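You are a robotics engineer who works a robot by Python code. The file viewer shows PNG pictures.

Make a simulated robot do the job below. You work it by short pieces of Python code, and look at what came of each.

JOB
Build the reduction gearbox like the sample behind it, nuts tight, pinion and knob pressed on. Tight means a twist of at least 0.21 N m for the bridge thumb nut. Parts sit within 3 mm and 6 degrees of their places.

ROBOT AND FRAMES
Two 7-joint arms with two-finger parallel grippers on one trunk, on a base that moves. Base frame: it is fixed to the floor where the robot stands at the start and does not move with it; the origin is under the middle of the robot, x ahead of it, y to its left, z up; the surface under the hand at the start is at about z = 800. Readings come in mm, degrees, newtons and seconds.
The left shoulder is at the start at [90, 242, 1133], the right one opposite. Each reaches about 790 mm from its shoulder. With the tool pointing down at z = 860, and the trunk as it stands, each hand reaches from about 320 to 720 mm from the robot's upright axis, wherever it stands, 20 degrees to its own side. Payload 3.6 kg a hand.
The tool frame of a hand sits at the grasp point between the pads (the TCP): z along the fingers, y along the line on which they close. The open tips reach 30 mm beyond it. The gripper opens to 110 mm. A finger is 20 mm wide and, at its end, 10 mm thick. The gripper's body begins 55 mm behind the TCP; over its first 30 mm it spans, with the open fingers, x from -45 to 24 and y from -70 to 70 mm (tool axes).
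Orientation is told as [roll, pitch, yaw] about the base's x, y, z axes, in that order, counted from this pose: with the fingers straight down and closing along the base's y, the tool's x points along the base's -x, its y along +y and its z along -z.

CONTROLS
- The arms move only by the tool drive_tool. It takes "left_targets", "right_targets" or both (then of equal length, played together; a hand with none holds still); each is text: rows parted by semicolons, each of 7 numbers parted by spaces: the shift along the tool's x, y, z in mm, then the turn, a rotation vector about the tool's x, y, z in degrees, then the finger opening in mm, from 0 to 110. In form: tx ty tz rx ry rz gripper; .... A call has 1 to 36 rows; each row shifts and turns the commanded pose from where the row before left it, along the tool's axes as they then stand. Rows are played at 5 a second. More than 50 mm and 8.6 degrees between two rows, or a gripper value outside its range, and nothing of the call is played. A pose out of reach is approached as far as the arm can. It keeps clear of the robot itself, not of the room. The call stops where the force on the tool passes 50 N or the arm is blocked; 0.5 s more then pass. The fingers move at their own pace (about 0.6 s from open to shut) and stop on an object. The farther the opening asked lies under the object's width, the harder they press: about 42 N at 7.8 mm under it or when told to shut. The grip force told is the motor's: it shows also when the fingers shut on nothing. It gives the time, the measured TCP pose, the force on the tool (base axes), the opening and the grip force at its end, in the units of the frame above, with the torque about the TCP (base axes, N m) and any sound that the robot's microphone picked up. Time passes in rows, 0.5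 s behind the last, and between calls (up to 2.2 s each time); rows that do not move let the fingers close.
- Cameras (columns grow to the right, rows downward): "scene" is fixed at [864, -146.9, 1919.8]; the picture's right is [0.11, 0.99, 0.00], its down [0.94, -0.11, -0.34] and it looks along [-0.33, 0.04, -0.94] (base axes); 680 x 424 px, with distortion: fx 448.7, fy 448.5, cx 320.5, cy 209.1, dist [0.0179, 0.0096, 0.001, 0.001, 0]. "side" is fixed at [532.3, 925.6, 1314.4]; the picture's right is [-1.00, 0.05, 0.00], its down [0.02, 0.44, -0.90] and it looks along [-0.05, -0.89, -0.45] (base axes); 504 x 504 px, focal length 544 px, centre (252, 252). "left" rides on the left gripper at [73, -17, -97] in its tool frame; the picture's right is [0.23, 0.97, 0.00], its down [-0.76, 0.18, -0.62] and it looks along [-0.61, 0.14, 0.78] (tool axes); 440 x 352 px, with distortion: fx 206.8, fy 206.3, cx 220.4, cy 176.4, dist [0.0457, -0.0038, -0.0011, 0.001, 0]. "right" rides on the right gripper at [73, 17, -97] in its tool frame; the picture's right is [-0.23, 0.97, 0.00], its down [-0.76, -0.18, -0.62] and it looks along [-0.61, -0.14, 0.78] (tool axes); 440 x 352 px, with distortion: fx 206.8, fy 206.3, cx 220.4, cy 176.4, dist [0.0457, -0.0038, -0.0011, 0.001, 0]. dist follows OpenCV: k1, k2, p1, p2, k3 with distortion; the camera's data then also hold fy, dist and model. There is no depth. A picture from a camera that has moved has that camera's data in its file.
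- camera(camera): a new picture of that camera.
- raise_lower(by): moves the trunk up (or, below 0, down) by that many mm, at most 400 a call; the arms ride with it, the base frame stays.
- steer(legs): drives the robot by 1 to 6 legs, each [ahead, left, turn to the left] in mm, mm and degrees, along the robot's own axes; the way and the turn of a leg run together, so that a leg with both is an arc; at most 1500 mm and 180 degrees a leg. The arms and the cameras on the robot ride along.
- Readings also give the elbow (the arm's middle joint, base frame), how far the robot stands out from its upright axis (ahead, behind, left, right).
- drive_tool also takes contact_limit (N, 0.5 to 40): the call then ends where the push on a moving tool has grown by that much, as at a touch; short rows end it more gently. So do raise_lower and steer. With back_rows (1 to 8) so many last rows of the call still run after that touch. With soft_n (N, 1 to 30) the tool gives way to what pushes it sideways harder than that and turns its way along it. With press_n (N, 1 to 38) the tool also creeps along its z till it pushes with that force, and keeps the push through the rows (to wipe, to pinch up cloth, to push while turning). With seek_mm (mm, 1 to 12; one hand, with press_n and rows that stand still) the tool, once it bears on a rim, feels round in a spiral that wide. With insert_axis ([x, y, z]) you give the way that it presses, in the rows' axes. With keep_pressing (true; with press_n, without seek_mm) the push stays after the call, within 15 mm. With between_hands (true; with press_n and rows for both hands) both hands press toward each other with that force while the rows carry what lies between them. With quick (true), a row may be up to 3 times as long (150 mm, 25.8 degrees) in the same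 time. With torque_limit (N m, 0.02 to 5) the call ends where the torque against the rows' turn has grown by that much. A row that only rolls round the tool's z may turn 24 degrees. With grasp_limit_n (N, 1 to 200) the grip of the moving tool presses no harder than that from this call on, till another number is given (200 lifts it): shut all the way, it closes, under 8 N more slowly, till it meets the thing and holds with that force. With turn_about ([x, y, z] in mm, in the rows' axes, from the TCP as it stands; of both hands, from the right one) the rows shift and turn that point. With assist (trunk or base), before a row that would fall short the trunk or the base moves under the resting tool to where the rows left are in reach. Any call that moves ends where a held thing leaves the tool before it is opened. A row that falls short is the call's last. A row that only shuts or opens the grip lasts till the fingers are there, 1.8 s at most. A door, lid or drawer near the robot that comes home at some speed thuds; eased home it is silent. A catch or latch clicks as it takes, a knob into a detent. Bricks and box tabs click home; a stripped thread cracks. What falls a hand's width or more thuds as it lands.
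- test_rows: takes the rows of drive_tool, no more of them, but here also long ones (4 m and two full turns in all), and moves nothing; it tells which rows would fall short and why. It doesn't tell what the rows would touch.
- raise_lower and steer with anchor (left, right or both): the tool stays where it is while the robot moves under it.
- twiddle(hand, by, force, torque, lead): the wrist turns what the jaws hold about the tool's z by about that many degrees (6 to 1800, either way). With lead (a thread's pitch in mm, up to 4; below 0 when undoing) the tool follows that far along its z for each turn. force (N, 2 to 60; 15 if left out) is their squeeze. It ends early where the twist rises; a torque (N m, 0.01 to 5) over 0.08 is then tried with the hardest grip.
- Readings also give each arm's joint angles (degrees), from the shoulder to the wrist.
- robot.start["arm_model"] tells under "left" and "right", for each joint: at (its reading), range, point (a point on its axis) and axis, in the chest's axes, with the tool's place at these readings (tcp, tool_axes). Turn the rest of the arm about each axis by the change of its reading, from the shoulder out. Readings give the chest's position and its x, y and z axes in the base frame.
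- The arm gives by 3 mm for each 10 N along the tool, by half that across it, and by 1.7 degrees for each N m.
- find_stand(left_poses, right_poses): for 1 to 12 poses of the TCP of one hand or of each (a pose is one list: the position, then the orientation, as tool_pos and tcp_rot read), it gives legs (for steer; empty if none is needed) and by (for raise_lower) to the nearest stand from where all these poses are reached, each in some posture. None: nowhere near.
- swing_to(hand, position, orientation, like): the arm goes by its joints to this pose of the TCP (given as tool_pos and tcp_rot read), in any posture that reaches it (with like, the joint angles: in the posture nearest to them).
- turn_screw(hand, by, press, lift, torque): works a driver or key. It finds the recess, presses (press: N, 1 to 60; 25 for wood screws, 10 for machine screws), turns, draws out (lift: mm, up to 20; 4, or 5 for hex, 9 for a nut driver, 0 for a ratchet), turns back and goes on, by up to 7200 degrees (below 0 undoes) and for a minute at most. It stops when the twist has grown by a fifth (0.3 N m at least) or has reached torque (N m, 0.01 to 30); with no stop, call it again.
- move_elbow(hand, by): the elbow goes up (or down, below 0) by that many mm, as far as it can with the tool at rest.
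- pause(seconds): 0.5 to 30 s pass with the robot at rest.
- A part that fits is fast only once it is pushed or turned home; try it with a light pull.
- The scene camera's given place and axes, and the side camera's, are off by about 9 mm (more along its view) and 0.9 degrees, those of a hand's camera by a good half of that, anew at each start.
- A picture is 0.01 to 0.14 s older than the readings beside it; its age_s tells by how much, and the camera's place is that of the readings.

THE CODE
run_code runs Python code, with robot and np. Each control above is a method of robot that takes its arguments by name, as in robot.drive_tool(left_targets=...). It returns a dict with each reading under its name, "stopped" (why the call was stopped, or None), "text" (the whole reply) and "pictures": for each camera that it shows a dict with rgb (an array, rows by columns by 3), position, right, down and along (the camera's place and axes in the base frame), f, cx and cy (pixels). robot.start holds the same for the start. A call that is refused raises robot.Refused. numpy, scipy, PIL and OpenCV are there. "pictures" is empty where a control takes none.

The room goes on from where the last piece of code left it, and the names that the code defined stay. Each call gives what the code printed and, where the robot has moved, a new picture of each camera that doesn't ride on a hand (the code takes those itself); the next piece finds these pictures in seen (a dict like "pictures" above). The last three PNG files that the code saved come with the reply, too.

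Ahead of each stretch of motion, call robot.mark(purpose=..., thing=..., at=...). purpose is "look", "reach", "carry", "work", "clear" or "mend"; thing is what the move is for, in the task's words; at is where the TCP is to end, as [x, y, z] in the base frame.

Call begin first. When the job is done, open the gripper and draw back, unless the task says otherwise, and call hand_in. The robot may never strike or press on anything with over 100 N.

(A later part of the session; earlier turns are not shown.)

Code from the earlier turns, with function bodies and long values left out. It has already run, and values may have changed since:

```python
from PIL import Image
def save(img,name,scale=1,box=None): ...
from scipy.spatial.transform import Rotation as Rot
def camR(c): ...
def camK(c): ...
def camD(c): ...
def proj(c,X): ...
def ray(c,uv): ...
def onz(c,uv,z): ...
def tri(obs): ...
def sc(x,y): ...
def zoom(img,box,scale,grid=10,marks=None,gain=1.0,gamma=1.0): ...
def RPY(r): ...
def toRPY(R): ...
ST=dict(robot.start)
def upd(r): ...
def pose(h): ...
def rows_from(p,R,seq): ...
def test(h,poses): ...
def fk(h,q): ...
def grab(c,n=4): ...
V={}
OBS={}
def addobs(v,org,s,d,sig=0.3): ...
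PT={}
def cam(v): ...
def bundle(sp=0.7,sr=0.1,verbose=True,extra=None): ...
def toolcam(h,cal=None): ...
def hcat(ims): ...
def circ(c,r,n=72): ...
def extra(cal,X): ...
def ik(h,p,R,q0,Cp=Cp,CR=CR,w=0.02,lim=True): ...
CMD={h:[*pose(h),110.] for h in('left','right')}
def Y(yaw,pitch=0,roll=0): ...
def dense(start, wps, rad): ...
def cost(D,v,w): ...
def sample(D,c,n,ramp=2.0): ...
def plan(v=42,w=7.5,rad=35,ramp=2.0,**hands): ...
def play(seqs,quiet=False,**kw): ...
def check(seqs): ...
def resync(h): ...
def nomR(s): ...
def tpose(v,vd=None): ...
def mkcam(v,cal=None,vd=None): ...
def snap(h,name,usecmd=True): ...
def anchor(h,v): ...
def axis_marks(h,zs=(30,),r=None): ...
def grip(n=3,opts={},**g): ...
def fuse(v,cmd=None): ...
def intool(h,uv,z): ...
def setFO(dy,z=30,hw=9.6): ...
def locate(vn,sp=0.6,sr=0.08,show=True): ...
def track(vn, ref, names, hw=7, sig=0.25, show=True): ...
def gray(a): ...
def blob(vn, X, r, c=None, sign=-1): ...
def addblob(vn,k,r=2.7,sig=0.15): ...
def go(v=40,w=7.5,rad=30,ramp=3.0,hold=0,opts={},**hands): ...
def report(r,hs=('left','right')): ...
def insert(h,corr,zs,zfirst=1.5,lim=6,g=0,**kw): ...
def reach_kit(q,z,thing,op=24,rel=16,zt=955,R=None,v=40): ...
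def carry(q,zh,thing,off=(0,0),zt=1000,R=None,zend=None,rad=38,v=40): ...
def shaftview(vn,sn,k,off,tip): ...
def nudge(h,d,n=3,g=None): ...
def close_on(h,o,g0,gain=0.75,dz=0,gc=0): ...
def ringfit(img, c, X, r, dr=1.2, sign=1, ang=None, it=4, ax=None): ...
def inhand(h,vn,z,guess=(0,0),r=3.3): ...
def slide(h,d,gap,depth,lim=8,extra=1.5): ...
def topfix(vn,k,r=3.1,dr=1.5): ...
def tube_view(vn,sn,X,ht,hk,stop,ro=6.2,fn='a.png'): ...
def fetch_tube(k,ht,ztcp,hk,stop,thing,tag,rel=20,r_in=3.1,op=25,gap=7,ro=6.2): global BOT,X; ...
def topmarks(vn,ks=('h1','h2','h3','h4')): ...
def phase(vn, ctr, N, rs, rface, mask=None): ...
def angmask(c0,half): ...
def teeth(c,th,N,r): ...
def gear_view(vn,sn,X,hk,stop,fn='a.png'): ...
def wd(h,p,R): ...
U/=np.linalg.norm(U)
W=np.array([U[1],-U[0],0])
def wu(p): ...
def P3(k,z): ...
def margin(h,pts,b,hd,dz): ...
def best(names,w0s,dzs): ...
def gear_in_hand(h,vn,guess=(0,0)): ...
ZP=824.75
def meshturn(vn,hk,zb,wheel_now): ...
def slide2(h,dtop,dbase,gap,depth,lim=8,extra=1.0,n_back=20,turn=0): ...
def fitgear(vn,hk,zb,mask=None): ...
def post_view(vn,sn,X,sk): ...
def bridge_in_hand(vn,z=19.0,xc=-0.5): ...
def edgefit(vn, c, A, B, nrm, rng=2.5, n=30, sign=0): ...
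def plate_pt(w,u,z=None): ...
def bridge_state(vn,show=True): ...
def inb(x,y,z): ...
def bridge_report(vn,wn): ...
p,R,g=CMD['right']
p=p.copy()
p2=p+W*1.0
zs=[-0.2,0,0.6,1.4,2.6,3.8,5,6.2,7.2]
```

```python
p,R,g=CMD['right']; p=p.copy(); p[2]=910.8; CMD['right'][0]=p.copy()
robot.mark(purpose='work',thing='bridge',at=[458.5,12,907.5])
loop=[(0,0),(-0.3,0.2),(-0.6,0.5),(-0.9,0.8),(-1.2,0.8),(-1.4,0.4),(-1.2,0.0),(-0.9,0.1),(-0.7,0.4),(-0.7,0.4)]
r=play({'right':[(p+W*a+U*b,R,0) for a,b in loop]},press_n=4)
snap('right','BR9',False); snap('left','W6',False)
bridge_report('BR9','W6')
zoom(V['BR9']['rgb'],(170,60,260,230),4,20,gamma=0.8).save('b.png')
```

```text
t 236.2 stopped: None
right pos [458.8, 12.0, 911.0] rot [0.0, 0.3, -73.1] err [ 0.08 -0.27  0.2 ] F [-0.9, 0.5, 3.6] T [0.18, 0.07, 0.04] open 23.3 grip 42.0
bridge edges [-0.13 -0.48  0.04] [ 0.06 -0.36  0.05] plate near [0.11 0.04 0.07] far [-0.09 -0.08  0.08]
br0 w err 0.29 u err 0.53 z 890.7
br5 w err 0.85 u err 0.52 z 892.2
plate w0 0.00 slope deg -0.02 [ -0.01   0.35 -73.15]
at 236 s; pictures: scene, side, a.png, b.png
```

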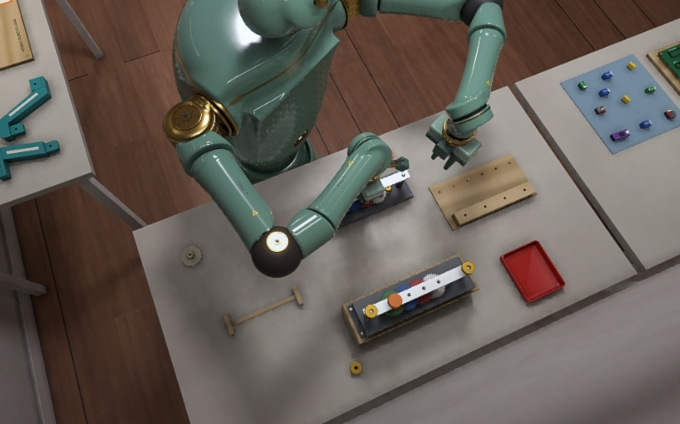

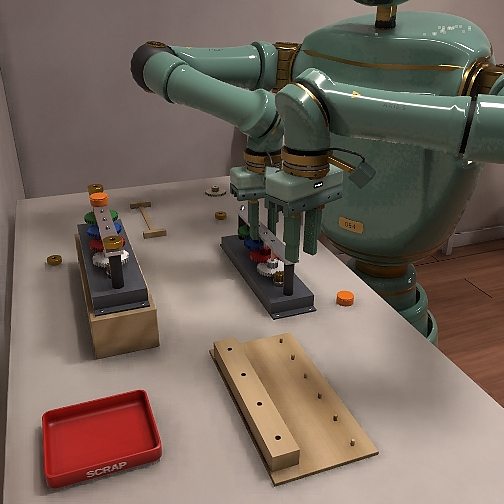

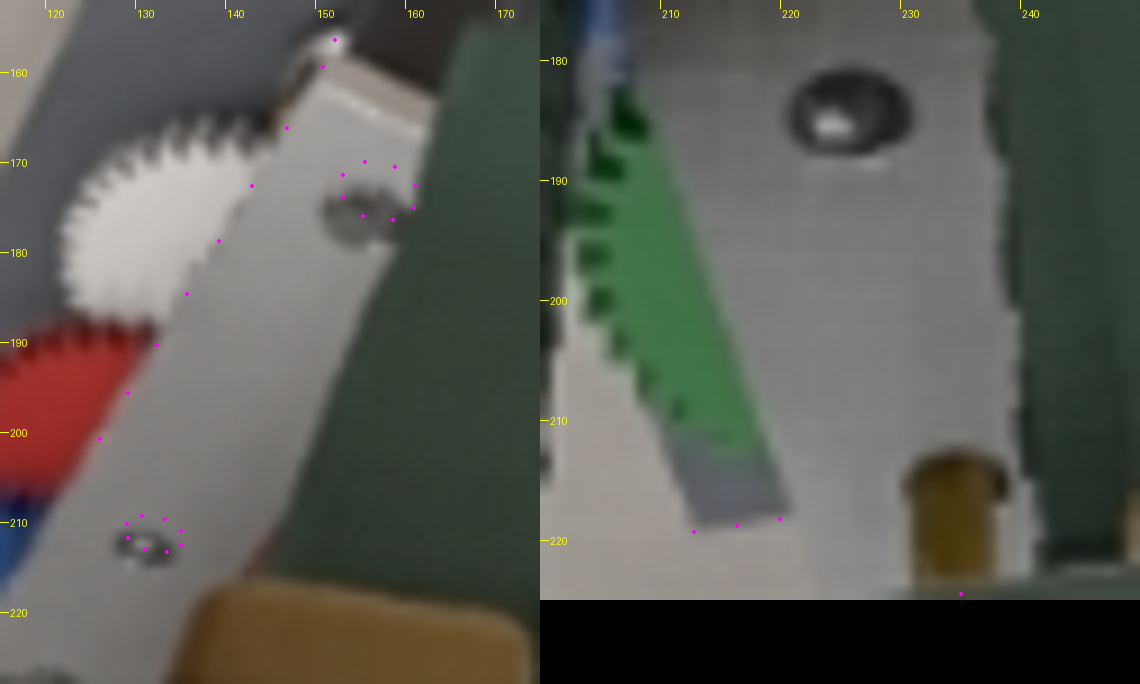

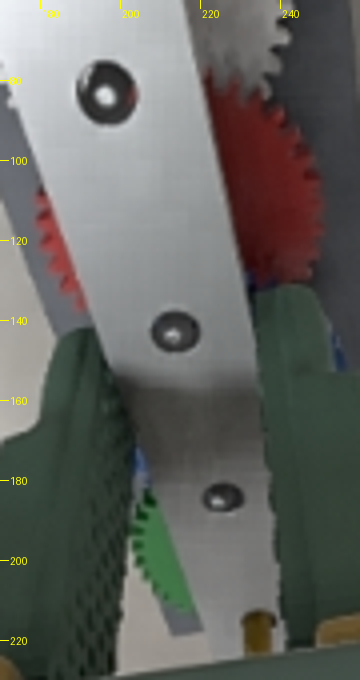

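```python
V['W6']=dict(V['W6'],rgb=grab('left',10)['rgb'])
def zz(vn,box,s,marks=None):
    a=V[vn]['rgb']; b=a[box[1]:box[3],box[0]:box[2]]; lo,hi=np.percentile(b,8),np.percentile(b,99.5)
    return zoom((a-lo)/(hi-lo)*255*(a>lo),box,s,5,marks=marks)
box=(146,166,164,184); m=proj(cam('W0'),circ(PT['stud1'],3,8))
hcat([zz(v,box,17,m) for v in('W0','W3','W4','W6')]).save('a.png')
for z in(897.2,896,895,894,893): print(z,proj(cam('W0'),[*PT['stud1'][:2],z]),end=' ')
print(proj(cam('W0'),[PT['stud1']+W,PT['stud1']+U])-proj(cam('W0'),PT['stud1']))
c=toolcam('right')
for vn in('BR4','BR6','BR7','BR8','BR9'):
    print(vn); H=bridge_in_hand(vn,xc=0.9)
```

```text
897.2 [[154.74 176.22]] 896 [[155.03 175.47]] 895 [[155.27 174.86]] 894 [[155.51 174.25]] 893 [[155.75 173.64]] [[ 0.94  0.44]
 [ 0.41 -0.64]]
BR4
1 [-60.52  -0.44  19.  ] centre 1.00 r 3.44 rms 0.13
2 [-24.63  -0.29  19.  ] centre 0.89 r 3.45 rms 0.14
3 [11.43 -0.12 19.  ] centre 0.88 r 3.70 rms 0.04
4 [47.6   0.09 19.  ] centre 1.17 r 3.82 rms 0.07
BR6
1 [-60.66  -0.48  19.  ] centre 0.87 r 3.45 rms 0.05
2 [-24.4   -0.27  19.  ] centre 1.12 r 3.45 rms 0.13
3 [11.37 -0.07 19.  ] centre 0.82 r 3.61 rms 0.05
4 [47.47 -0.06 19.  ] centre 1.04 r 3.65 rms 0.10
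BR7
1 [-60.61  -0.47  19.  ] centre 0.91 r 3.42 rms 0.08
2 [-24.46  -0.25  19.  ] centre 1.06 r 3.48 rms 0.09
3 [11.43 -0.01 19.  ] centre 0.88 r 3.63 rms 0.08
4 [47.45 -0.04 19.  ] centre 1.02 r 3.65 rms 0.09
BR8
1 [-59.46  -0.    19.  ] centre 2.06 r 3.50 rms 0.16
2 [-24.23  -0.29  19.  ] centre 1.30 r 3.67 rms 0.08
3 [11.33 -0.18 19.  ] centre 0.78 r 3.68 rms 0.05
4 [47.23 -0.22 19.  ] centre 0.80 r 3.65 rms 0.08
BR9
1 [-59.51   0.04  19.  ] centre 2.02 r 3.45 rms 0.13
2 [-24.39  -0.23  19.  ] centre 1.13 r 3.69 rms 0.05
3 [11.22 -0.17 19.  ] centre 0.68 r 3.68 rms 0.04
4 [47.24 -0.3  19.  ] centre 0.81 r 3.63 rms 0.12
at 236 s; pictures: a.png
```

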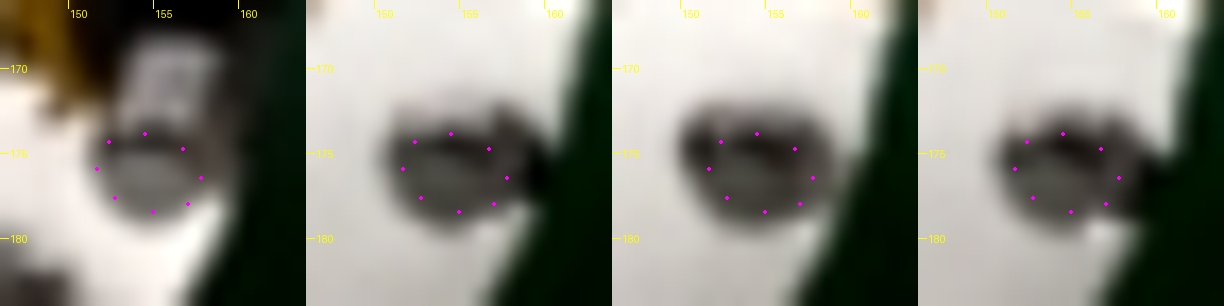

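```python
p,R,g=CMD['right']; p=p.copy(); p[2]=911.0; CMD['right'][0]=p.copy()
fs=list(np.linspace(0.1,1,10))+[1,1]
seq=[(p-W*1.5*f+U*0.2*f,Rot.from_euler('z',0.55*f,degrees=True).as_matrix()@R,0) for f in fs]
r=play({'right':seq},press_n=3)
snap('right','BR10',False); snap('left','W7',False)
n,f=bridge_state('BR10')
hcat([zz('W7',box,17,m),zoom(V['W7']['rgb'],(115,150,175,228),5,10,gamma=0.8),zoom(V['BR10']['rgb'],(170,60,260,230),3,20,gamma=0.8)]).save('a.png')
```

```text
t 238.9 stopped: None
right pos [458.9, 11.7, 908.7] rot [0.0, -0.4, -72.8] err [ 1.67 -0.33 -2.3 ] F [0.4, -0.7, -1.9] T [-0.04, -0.02, -0.04] open 23.3 grip 41.6
bridge edges [-0.15 -0.48  0.04] [ 0.03 -0.29  0.04] plate near [0.91 0.69 0.05] far [0.33 0.37 0.08]
at 239 s; pictures: scene, side, a.png
```

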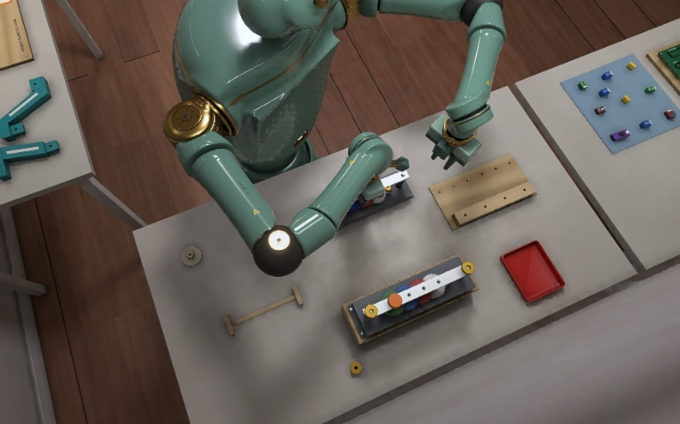

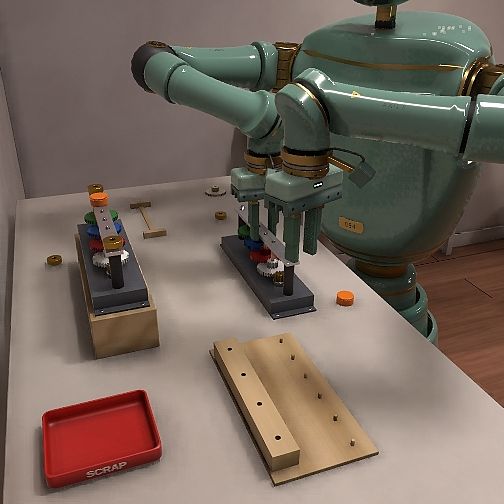

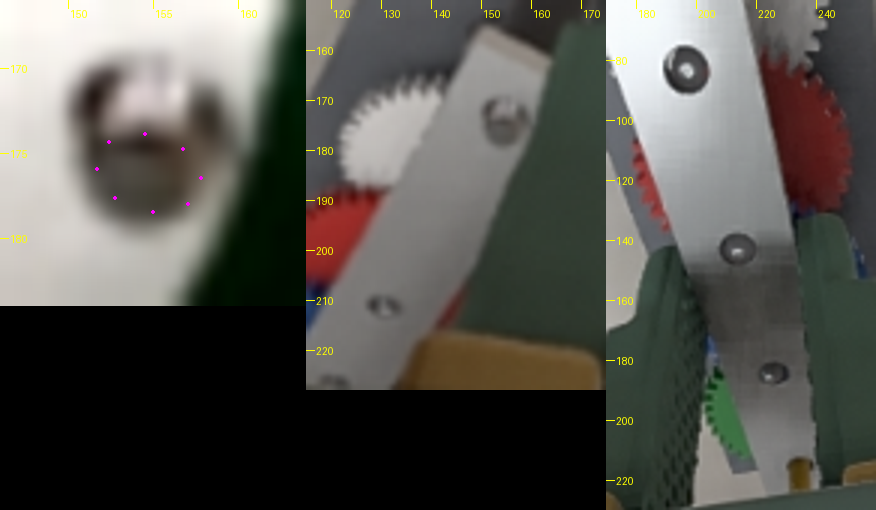

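```python
p,R,g=CMD['right']; p=p.copy(); p[2]=908.7; CMD['right'][0]=p.copy()
r=play({'right':[(p+W*0.4*f,R,0) for f in(0.5,1,1,1,1,1)]},press_n=7)
snap('right','BR11',False); snap('left','W8',False)
hcat([zz('W8',box,17,m),zoom(V['W8']['rgb'],(115,150,175,228),5,10,gamma=0.8),zoom(V['BR11']['rgb'],(170,60,260,230),3,20,gamma=0.8)]).save('a.png')
```

```text
t 240.2 stopped: None
right pos [459.6, 10.7, 907.7] rot [0.1, -0.7, -72.8] err [ 1.99 -1.44 -1.  ] F [-0.6, -0.8, 7.7] T [-0.24, -0.03, -0.06] open 23.3 grip 41.7
at 240 s; pictures: scene, side, a.png
```

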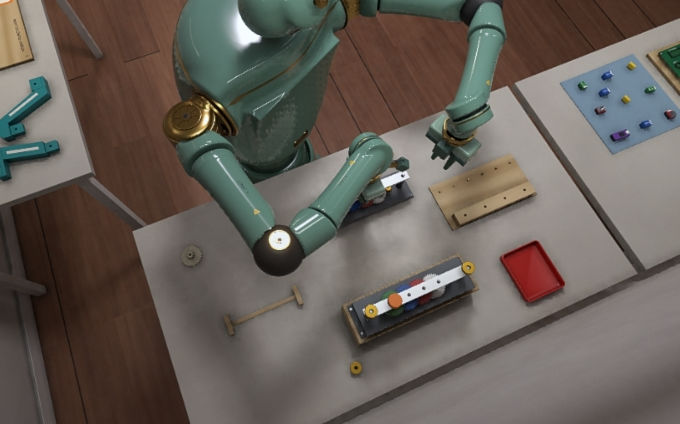

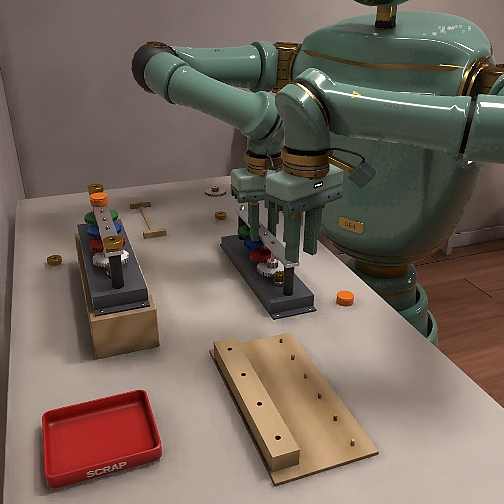

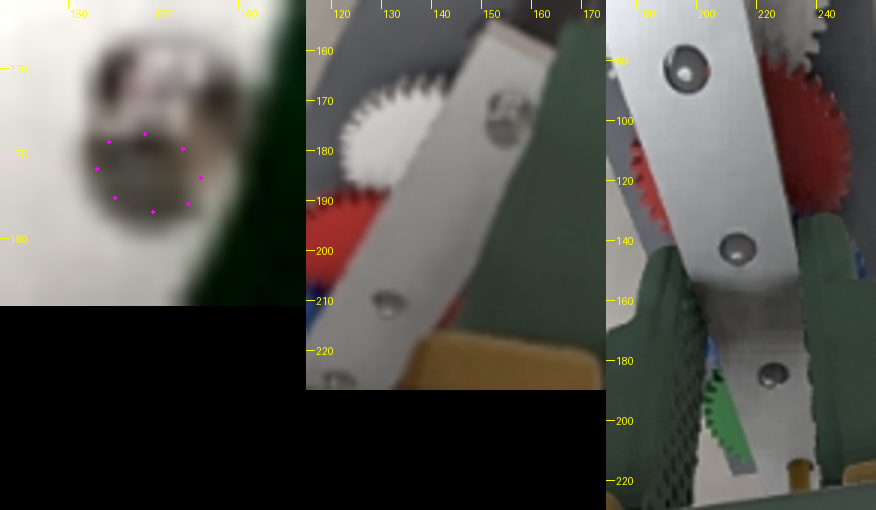

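```python
snap('scene','C1'); snap('side','C1s')
cs=cam('C1')
print('table back edge',[wu(onz(cs,uv,799)).round() for uv in((130+580/3,120+910/3),(130+1405/3,120+516/3))],'wall',[wu(onz(cs,uv,799)).round() for uv in((130+665/3,120+910/3),(130+1405/3,120+552/3))])
print('stand',[wu(onz(cs,(330+x/8,240+y/8),868)).round() for x,y in((100,520),(235,820),(1035,108),(1190,385))],'sample nut',wu(PT['Snut0']))
print('side: table edge',[wu(onz(cam('C1s'),uv,799)).round() for uv in((17,199),(2,440))])
zoom(V['C1']['rgb'],(300,290,480,424),5,20,gamma=0.8).save('a.png')
zoom(V['C1s']['rgb'],(0,150,120,320),5,20,gamma=0.7).save('b.png')
```

```text
table back edge [array([ 891., -420.]), array([890., 333.])] wall [array([ 917., -360.]), array([915., 315.])]
stand [array([ 675., -277.]), array([ 766., -276.]), array([675.,  36.]), array([766.,  36.])] sample nut [ 721.39 -237.24]
side: table edge [array([ 889., -701.]), array([894., 158.])]
at 240 s; pictures: a.png, b.png
```

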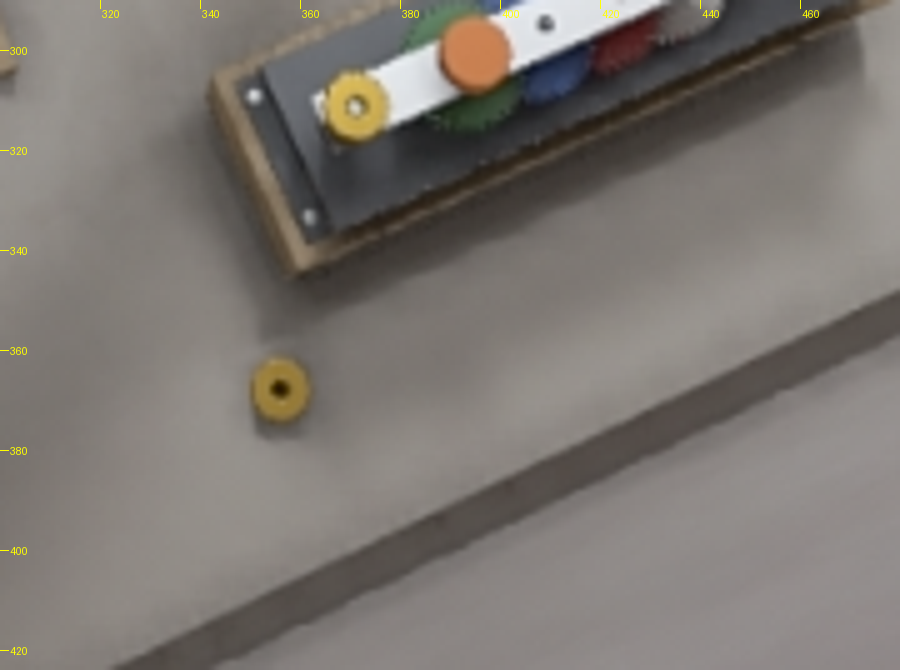

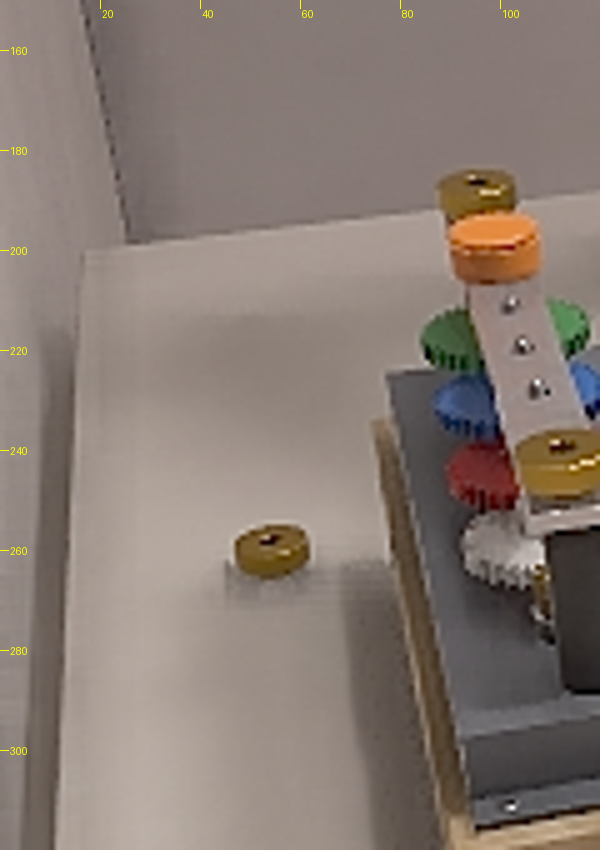

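```python
def WU(w,u,z): return W*w+U*u+[0,0,z]
anchor('right','BR11'); CMD['right'][0][2]-=2.0; CMD['right'][1]=Y(-72.9)
robot.mark(purpose='clear',thing='bridge',at=[459,11,960])
r=grip(n=1,right=38,opts=dict(quiet=True))
p=CMD['right'][0]; q=PT['nut2']; Rn=Y(-60)
robot.mark(purpose='reach',thing='thumb nut',at=[q[0],q[1],832])
r=go(right=[([p[0],p[1],962],None,None),(WU(620,-352,962),None,None),(WU(812,-345,935),Rn,42),([q[0],q[1],880],None,None),([q[0],q[1],845],None,None)],left=[([380,370,968],None,None)],rad=[22,70,40,25],hold=1)
if r:
    snap('right','N0'); o,e=topfix('N0','nut2',3.6)
    c=toolcam('right')
    zoom(V['N0']['rgb'],(160,80,280,200),5,20,gamma=0.7,marks=list(proj(c,circ(o,3.6,10)))+list(proj(c,circ(o,13,24)))+list(proj(c,circ(o+[0,0,9],13,24)))).save('a.png')
```

```text
t 245.6 stopped: None
right pos [865.2, -52.3, 844.5] rot [-0.1, 0.0, -60.0] err [-0.22  0.68 -0.5 ] F [0.3, -0.2, -0.8] T [0.0, 0.01, -0.01] open 42.3 grip 0.1
left pos [377.6, 367.9, 968.6] rot [0.5, -0.2, -51.7] err [-2.4 -2.1  0.6] F [-0.2, 0.4, -0.3] T [-0.02, -0.01, 0.01] open 28.1 grip 0.1
nut2 expected [-1.23 -0.15 32.79] seen [-1.64  0.1  32.79] r 4.04 rms 0.10
at 246 s; pictures: scene, side, a.png
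```

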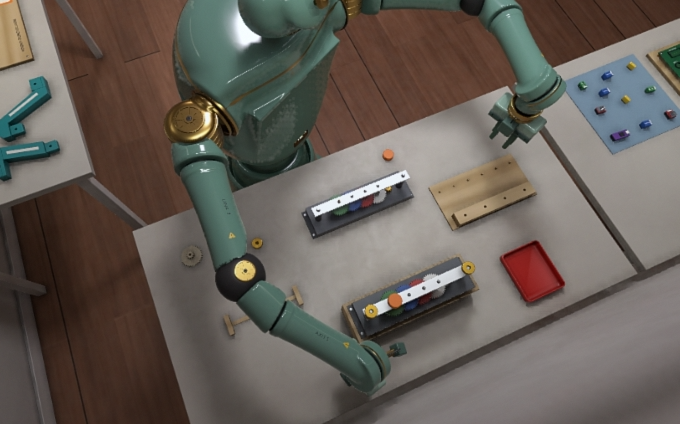

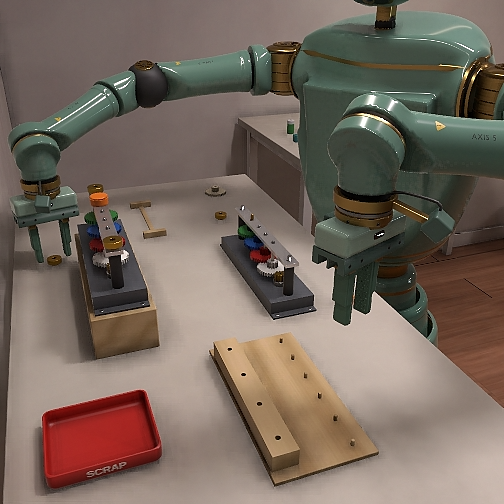

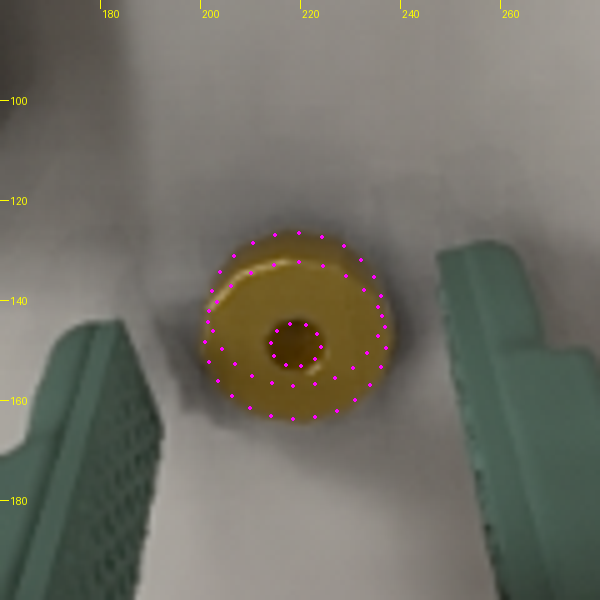

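```python
tp,tR=tpose('N0'); d=tR@np.array([-1.64,0.1,0])*0.85; d[2]=-12.5
r=nudge('right',d,4,g=38)
snap('right','N1'); tp,tR=tpose('N1'); o=inhand('right','N1',tp[2]-811.8,(0,0),4.0)
ro=ringfit(V['N1']['rgb'],toolcam('right'),o+[0,0,1],14,1.2,ang=np.arange(100,261,5)); print(ro)
zoom(V['N1']['rgb'],(180,115,260,195),6,20,gamma=0.7,marks=list(proj(c,circ(o,4,10)))+list(proj(c,circ(o+[0,0,1],14,24)))+list(proj(c,circ(o+[0,0,9],14,24)))).save('a.png')
```

```text
t 246.8 stopped: None
right pos [866.7, -53.3, 833.6] rot [-0.1, 0.0, -60.0] err [0.51 0.85 1.1 ] F [-0.4, 0.0, 1.2] T [0.03, -0.04, 0.0] open 38.2 grip 0.1
in hand [-1.38 -0.02 21.54] r 4.05 rms 0.11
(array([-1.69, -0.13, 22.54]), np.float64(14.097423238793072), np.float64(0.2891625366792768))
at 247 s; pictures: scene, side, a.png
```

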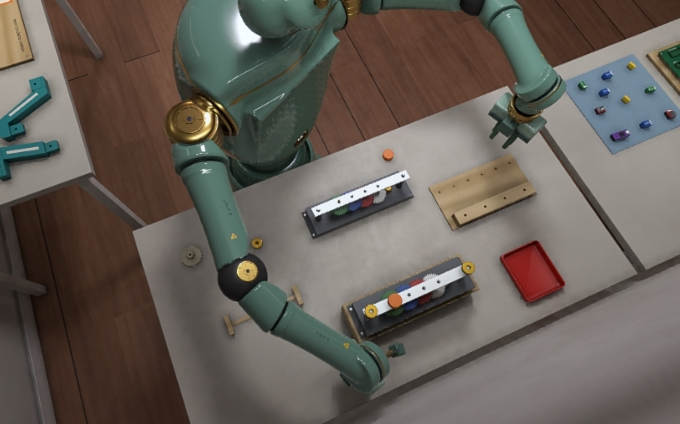

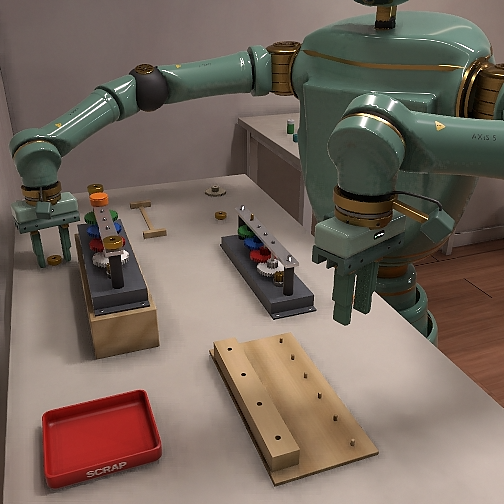

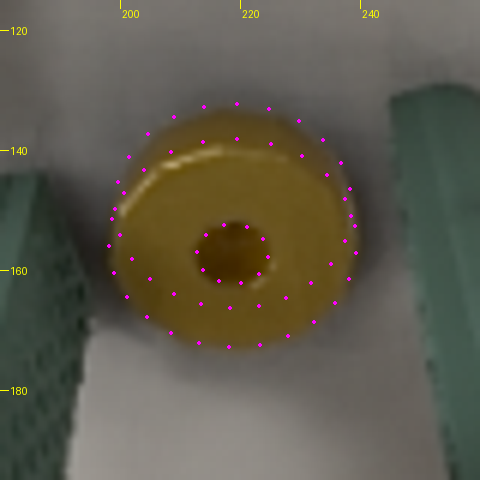

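```python
r=close_on('right',np.array([-1.3,0]),35,gain=0.9,dz=-0.8)
snap('right','N2'); tp,tR=tpose('N2'); XN=inhand('right','N2',tp[2]-811.8,(0,0),4.0)
ro=ringfit(V['N2']['rgb'],toolcam('right'),XN+[0,0,1],14,1.2,ang=np.arange(140,221,4)); print(ro)
zoom(V['N2']['rgb'],(180,115,260,195),5,20,gamma=0.7,marks=list(proj(c,circ(XN,4,10)))+list(proj(c,circ(XN+[0,0,1],14,24)))+list(proj(c,circ(XN+[0,0,9],14,24)))).save('a.png')
```

```text
t 247.9 stopped: None
right pos [866.7, -53.4, 832.1] rot [-0.2, 0.0, -60.0] err [-0.07  1.76  0.4 ] F [0.4, 0.9, 1.3] T [0.0, -0.01, -0.01] open 26.4 grip 42.1
in hand [-0.43 -0.21 20.25] r 4.07 rms 0.08
(array([-0.91, -0.21, 21.25]), np.float64(13.943368004345233), np.float64(0.17778589241162135))
at 248 s; pictures: scene, side, a.png
```

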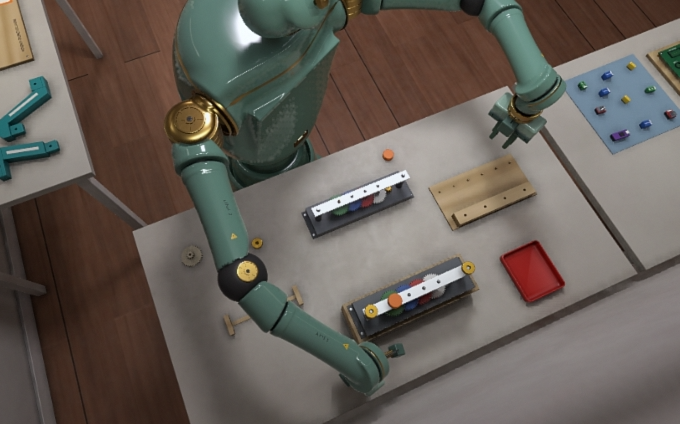

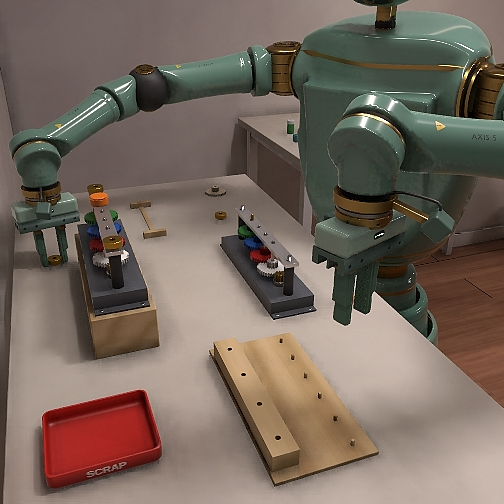

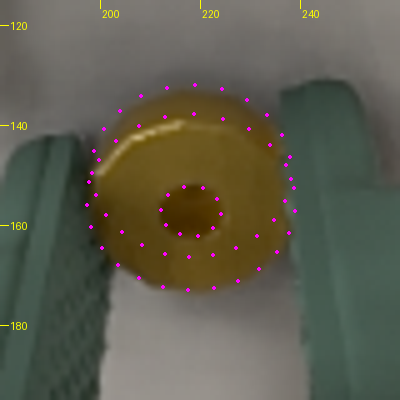

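```python
XN=np.array([-0.55,-0.15,20.25]); NH=12.8; Rn=Y(-15)
CMD['right'][0]=CMD['right'][0]+[0,0.8,0.3]
p=CMD['right'][0]; t=PT['stud1']-Rn@(XN*[1,1,0])
robot.mark(purpose='carry',thing='thumb nut',at=[t[0],t[1],928])
r=go(right=[([p[0],p[1],880],None,None),(WU(808,-345,935),None,None),(WU(615,-352,968),None,None),([t[0],t[1],968],Rn,None),([t[0],t[1],897.2+33+6],None,None)],rad=[25,40,70,26],hold=2,ramp=3.5)
if r:
    print([l for l in r['text'].split('\n') if 'allow' in l])
    snap('right','N3'); snap('side','N3s')
    track('N3','P8',['scf1','pcf1','scn1'])
    tp,tR=locate('N3') if OBS['N3'] else tpose('N3')
    print('stud top - nut bottom',tR.T@(PT['stud1']-tp)-XN-[0,0,NH])
    def nut_view(vn,sn,X,sk):
        tp,tR=tpose(vn); c=toolcam(V[vn]['name']); top=PT[sk]
        a=zoom(V[vn]['rgb'],(140,50,320,200),5,20,gamma=0.7,marks=list(proj(c,circ(X,4,8)))+list(proj(cam(vn),circ(top*[1,1,0]+[0,0,ZP],8.6,10)))+list(proj(cam(vn),[PT[k] for k in('pcn0','pcf0','scn0','scf0','pcn1','pcf1','scn1','scf1')])))
        u=proj(cam(sn),top)[0]
        b=zoom(V[sn]['rgb'],(u[0]-14,u[1]-22,u[0]+14,u[1]+22),16,gamma=0.8,marks=proj(cam(sn),[top,top-[0,0,20]]+list(tp+circ(X+[0,0,9],14,16)@tR.T)))
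        hcat([a,b]).save('a.png')
    nut_view('N3','N3s',XN,'stud1')
```

```text
t 252.8 stopped: None
right pos [421.2, 123.7, 933.6] rot [-0.2, 0.2, -14.8] err [-1.94 -1.51 -2.6 ] F [-0.1, -0.4, -0.7] T [0.0, -0.02, 0.02] open 26.4 grip 42.0
["right joints allow a turn about the tool's z of: [260.0, -110.0]"]
scf1 [-1.85 -0.39] 0.95; pcf1 [-0.85  0.26] 0.96; scn1 [-1.06 -0.18] 0.97; 
N3 vd [ 0.53  0.83  0.03  0.04 -0.03  0.01] res [[0.8, 0.3], [-0.2, -0.4], [-0.1, 0.1]] 
  pose [421.93 124.84 933.46] [ -0.11   0.15 -14.83] sd [0.25 0.22 0.5 ]
stud top - nut bottom [-1.17  0.73  3.24]
at 253 s; pictures: scene, side, a.png
```

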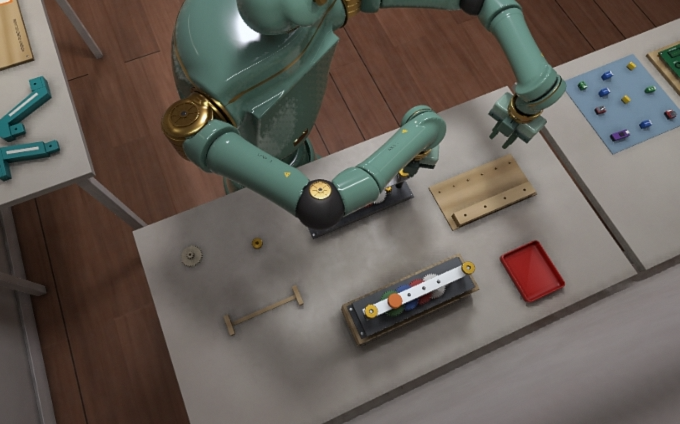

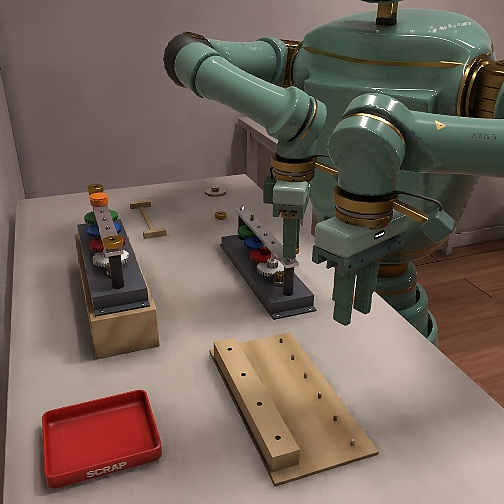

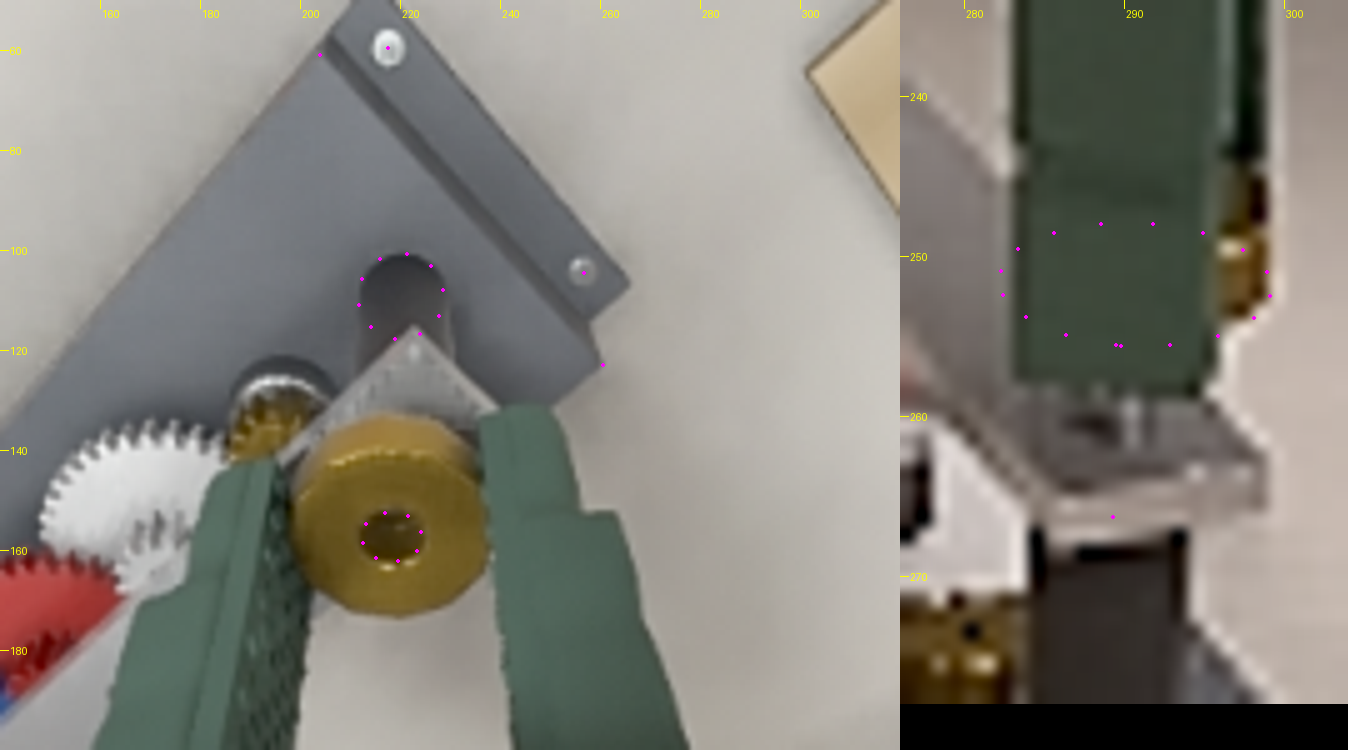

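```python
import inspect
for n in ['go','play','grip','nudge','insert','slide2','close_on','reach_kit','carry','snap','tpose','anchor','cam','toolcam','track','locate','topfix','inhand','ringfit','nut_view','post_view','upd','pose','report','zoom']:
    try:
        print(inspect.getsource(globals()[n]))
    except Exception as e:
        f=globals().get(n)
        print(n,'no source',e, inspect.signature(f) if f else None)
print(CMD)
print(PT)
```

```text
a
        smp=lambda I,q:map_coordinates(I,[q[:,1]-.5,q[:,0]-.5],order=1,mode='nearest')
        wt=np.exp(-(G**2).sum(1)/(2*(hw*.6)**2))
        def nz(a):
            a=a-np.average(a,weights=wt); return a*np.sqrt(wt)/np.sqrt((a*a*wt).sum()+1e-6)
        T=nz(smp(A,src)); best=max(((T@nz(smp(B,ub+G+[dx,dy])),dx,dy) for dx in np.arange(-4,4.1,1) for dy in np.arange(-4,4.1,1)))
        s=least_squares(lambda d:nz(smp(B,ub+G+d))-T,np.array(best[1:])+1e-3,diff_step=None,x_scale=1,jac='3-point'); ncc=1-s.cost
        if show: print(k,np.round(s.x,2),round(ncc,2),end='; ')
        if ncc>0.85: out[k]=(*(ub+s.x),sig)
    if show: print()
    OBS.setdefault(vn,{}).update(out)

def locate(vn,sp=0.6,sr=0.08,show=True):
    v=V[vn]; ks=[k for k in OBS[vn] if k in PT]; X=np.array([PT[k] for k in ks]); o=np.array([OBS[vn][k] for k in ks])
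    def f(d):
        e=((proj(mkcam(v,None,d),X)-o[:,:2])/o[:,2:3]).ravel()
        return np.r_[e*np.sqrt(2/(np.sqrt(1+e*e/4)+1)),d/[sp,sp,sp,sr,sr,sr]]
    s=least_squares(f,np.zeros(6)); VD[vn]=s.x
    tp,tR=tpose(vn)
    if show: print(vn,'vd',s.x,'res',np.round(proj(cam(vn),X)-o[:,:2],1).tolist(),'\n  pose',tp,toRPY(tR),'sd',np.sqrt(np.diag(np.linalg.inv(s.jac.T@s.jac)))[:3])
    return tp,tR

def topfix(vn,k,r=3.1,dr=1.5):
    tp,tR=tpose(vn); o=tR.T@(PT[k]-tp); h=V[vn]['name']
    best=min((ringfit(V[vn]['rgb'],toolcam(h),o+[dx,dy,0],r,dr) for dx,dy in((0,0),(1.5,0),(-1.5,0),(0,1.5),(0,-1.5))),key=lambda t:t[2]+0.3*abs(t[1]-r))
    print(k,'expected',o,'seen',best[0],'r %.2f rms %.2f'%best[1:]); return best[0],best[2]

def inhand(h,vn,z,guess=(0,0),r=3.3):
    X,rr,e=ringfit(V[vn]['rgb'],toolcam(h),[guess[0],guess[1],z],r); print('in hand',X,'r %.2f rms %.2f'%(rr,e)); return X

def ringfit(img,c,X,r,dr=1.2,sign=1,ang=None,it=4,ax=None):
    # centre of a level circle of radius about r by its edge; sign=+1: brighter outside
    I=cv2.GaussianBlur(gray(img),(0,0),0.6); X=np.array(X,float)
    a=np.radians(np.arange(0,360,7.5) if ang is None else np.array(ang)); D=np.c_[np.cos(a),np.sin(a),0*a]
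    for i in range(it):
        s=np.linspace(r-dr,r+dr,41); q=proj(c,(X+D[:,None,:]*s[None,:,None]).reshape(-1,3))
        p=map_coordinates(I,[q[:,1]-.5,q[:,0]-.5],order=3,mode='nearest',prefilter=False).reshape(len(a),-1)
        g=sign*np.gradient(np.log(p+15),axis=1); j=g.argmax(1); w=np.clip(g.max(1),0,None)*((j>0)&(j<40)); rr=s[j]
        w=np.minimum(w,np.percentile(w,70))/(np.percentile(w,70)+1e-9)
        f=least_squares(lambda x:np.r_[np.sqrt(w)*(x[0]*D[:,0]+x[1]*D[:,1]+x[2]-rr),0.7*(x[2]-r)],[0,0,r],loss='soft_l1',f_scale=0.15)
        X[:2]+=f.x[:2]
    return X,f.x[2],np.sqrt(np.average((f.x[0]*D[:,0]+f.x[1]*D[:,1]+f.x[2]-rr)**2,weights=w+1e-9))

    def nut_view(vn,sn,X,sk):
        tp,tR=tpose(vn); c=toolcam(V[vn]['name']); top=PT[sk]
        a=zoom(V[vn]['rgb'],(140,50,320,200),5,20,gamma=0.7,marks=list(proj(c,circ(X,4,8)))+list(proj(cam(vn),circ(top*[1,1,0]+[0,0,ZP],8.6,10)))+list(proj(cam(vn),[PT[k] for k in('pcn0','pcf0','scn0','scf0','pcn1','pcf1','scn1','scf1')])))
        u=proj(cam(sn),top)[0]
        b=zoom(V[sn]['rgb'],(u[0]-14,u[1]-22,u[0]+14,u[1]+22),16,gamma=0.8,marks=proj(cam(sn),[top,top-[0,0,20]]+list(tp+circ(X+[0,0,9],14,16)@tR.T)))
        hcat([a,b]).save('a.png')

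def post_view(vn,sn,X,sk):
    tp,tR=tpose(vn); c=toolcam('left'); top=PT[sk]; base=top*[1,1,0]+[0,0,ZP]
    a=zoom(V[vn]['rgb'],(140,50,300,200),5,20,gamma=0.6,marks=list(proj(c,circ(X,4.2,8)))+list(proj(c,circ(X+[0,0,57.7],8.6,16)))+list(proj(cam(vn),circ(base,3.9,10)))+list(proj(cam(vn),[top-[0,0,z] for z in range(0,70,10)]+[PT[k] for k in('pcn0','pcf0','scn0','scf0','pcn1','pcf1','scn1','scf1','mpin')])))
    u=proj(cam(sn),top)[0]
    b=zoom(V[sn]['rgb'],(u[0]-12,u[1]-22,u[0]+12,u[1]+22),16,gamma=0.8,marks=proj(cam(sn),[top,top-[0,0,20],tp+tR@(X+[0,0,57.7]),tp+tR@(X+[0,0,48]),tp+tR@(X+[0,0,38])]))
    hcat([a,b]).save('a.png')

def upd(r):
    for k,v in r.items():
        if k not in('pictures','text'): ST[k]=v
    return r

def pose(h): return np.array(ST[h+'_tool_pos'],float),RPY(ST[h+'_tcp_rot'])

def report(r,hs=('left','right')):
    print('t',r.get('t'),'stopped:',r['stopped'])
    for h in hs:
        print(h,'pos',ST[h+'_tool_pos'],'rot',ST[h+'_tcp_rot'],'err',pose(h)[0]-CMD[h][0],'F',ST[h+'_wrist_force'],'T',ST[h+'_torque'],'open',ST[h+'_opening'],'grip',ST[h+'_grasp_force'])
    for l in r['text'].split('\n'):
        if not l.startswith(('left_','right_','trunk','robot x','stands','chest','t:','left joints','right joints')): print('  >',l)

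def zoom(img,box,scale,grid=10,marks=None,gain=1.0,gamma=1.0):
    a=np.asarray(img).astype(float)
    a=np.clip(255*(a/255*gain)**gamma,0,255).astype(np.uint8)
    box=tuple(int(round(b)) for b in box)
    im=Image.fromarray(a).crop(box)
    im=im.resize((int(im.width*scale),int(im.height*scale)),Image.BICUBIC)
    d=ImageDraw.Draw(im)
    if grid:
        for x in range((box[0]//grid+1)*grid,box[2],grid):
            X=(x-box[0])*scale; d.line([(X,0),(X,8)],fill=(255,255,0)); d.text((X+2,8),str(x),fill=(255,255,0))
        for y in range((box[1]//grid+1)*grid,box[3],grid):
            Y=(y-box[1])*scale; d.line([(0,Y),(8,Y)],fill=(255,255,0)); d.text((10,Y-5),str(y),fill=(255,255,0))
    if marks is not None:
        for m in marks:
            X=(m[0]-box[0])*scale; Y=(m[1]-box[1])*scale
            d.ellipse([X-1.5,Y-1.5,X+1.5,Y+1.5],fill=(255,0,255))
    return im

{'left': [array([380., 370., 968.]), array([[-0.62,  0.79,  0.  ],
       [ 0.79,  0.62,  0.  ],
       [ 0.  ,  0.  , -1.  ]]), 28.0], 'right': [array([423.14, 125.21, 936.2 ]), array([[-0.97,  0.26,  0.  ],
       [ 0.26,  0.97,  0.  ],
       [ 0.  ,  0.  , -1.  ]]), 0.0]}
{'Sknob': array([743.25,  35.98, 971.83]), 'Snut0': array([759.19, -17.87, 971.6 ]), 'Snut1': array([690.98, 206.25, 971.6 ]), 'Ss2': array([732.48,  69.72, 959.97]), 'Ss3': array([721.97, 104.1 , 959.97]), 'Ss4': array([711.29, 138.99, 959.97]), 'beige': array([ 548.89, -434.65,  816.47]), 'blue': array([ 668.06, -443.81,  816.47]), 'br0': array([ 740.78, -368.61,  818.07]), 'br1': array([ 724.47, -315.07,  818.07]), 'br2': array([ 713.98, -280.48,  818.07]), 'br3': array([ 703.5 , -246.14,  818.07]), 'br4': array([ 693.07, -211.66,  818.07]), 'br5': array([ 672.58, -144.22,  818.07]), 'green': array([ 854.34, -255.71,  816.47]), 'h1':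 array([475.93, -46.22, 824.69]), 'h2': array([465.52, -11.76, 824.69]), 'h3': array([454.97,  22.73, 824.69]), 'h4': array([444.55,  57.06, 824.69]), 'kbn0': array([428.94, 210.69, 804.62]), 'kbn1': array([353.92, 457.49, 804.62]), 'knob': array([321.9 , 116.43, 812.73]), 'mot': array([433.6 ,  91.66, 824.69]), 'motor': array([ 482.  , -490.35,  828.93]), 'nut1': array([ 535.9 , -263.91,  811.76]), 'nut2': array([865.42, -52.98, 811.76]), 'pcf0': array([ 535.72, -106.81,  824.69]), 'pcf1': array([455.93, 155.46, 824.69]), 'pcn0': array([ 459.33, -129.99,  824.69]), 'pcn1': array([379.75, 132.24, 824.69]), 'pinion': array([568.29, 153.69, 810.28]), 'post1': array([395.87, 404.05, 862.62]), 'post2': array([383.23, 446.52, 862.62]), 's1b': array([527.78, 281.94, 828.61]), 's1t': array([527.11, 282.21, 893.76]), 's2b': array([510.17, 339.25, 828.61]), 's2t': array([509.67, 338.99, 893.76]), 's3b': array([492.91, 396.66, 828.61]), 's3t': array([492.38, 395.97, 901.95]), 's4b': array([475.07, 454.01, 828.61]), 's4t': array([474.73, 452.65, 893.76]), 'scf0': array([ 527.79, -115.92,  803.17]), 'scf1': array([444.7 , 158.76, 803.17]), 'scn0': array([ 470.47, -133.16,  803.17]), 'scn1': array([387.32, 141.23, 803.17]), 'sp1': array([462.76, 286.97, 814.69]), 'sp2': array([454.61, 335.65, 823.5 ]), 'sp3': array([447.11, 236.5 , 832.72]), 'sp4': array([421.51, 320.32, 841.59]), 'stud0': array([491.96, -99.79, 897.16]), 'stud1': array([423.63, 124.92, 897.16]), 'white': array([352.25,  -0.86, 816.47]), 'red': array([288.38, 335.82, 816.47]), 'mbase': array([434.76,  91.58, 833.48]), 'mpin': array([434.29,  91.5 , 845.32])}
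at 253 s; pictures: none, as the robot has not moved
```

```python
snap('right','N4'); snap('side','N4s'); snap('scene','N4c')
track('N4','N3',['scf1','pcf1','scn1'])
tp,tR=locate('N4')
print(tR.T@(PT['stud1']-tp), XN)
nut_view('N4','N4s',XN,'stud1')
Image.fromarray(V['N4c']['rgb']).resize((1360,848),Image.BICUBIC).save('b.png')
Image.fromarray(V['N4s']['rgb']).resize((1008,1008),Image.BICUBIC).save('c.png')
print(ST)
```

```text
scf1 [-1.85 -0.39] 1.0; pcf1 [-0.87  0.27] 1.0; scn1 [-1.06 -0.18] 1.0; 
N4 vd [ 0.53  0.84  0.03  0.04 -0.03  0.01] res [[0.8, 0.3], [-0.2, -0.4], [-0.1, 0.1]] 
  pose [421.93 124.85 933.46] [ -0.11   0.15 -14.83] sd [0.25 0.22 0.5 ]
[-1.72  0.57 36.29] [-0.55 -0.15 20.25]
Traceback (most recent call last):
  File "code110", line 6, in <module>
    Image.fromarray(V['N4c']['rgb']).resize((1360,848),Image.BICUBIC).save('b.png')
    ~~~~~~~~~~~~~~~^^^^^^^^^^^^^^^^^
TypeError: Cannot handle this data type: (1, 1, 3), <f8
at 253 s; pictures: a.png
```

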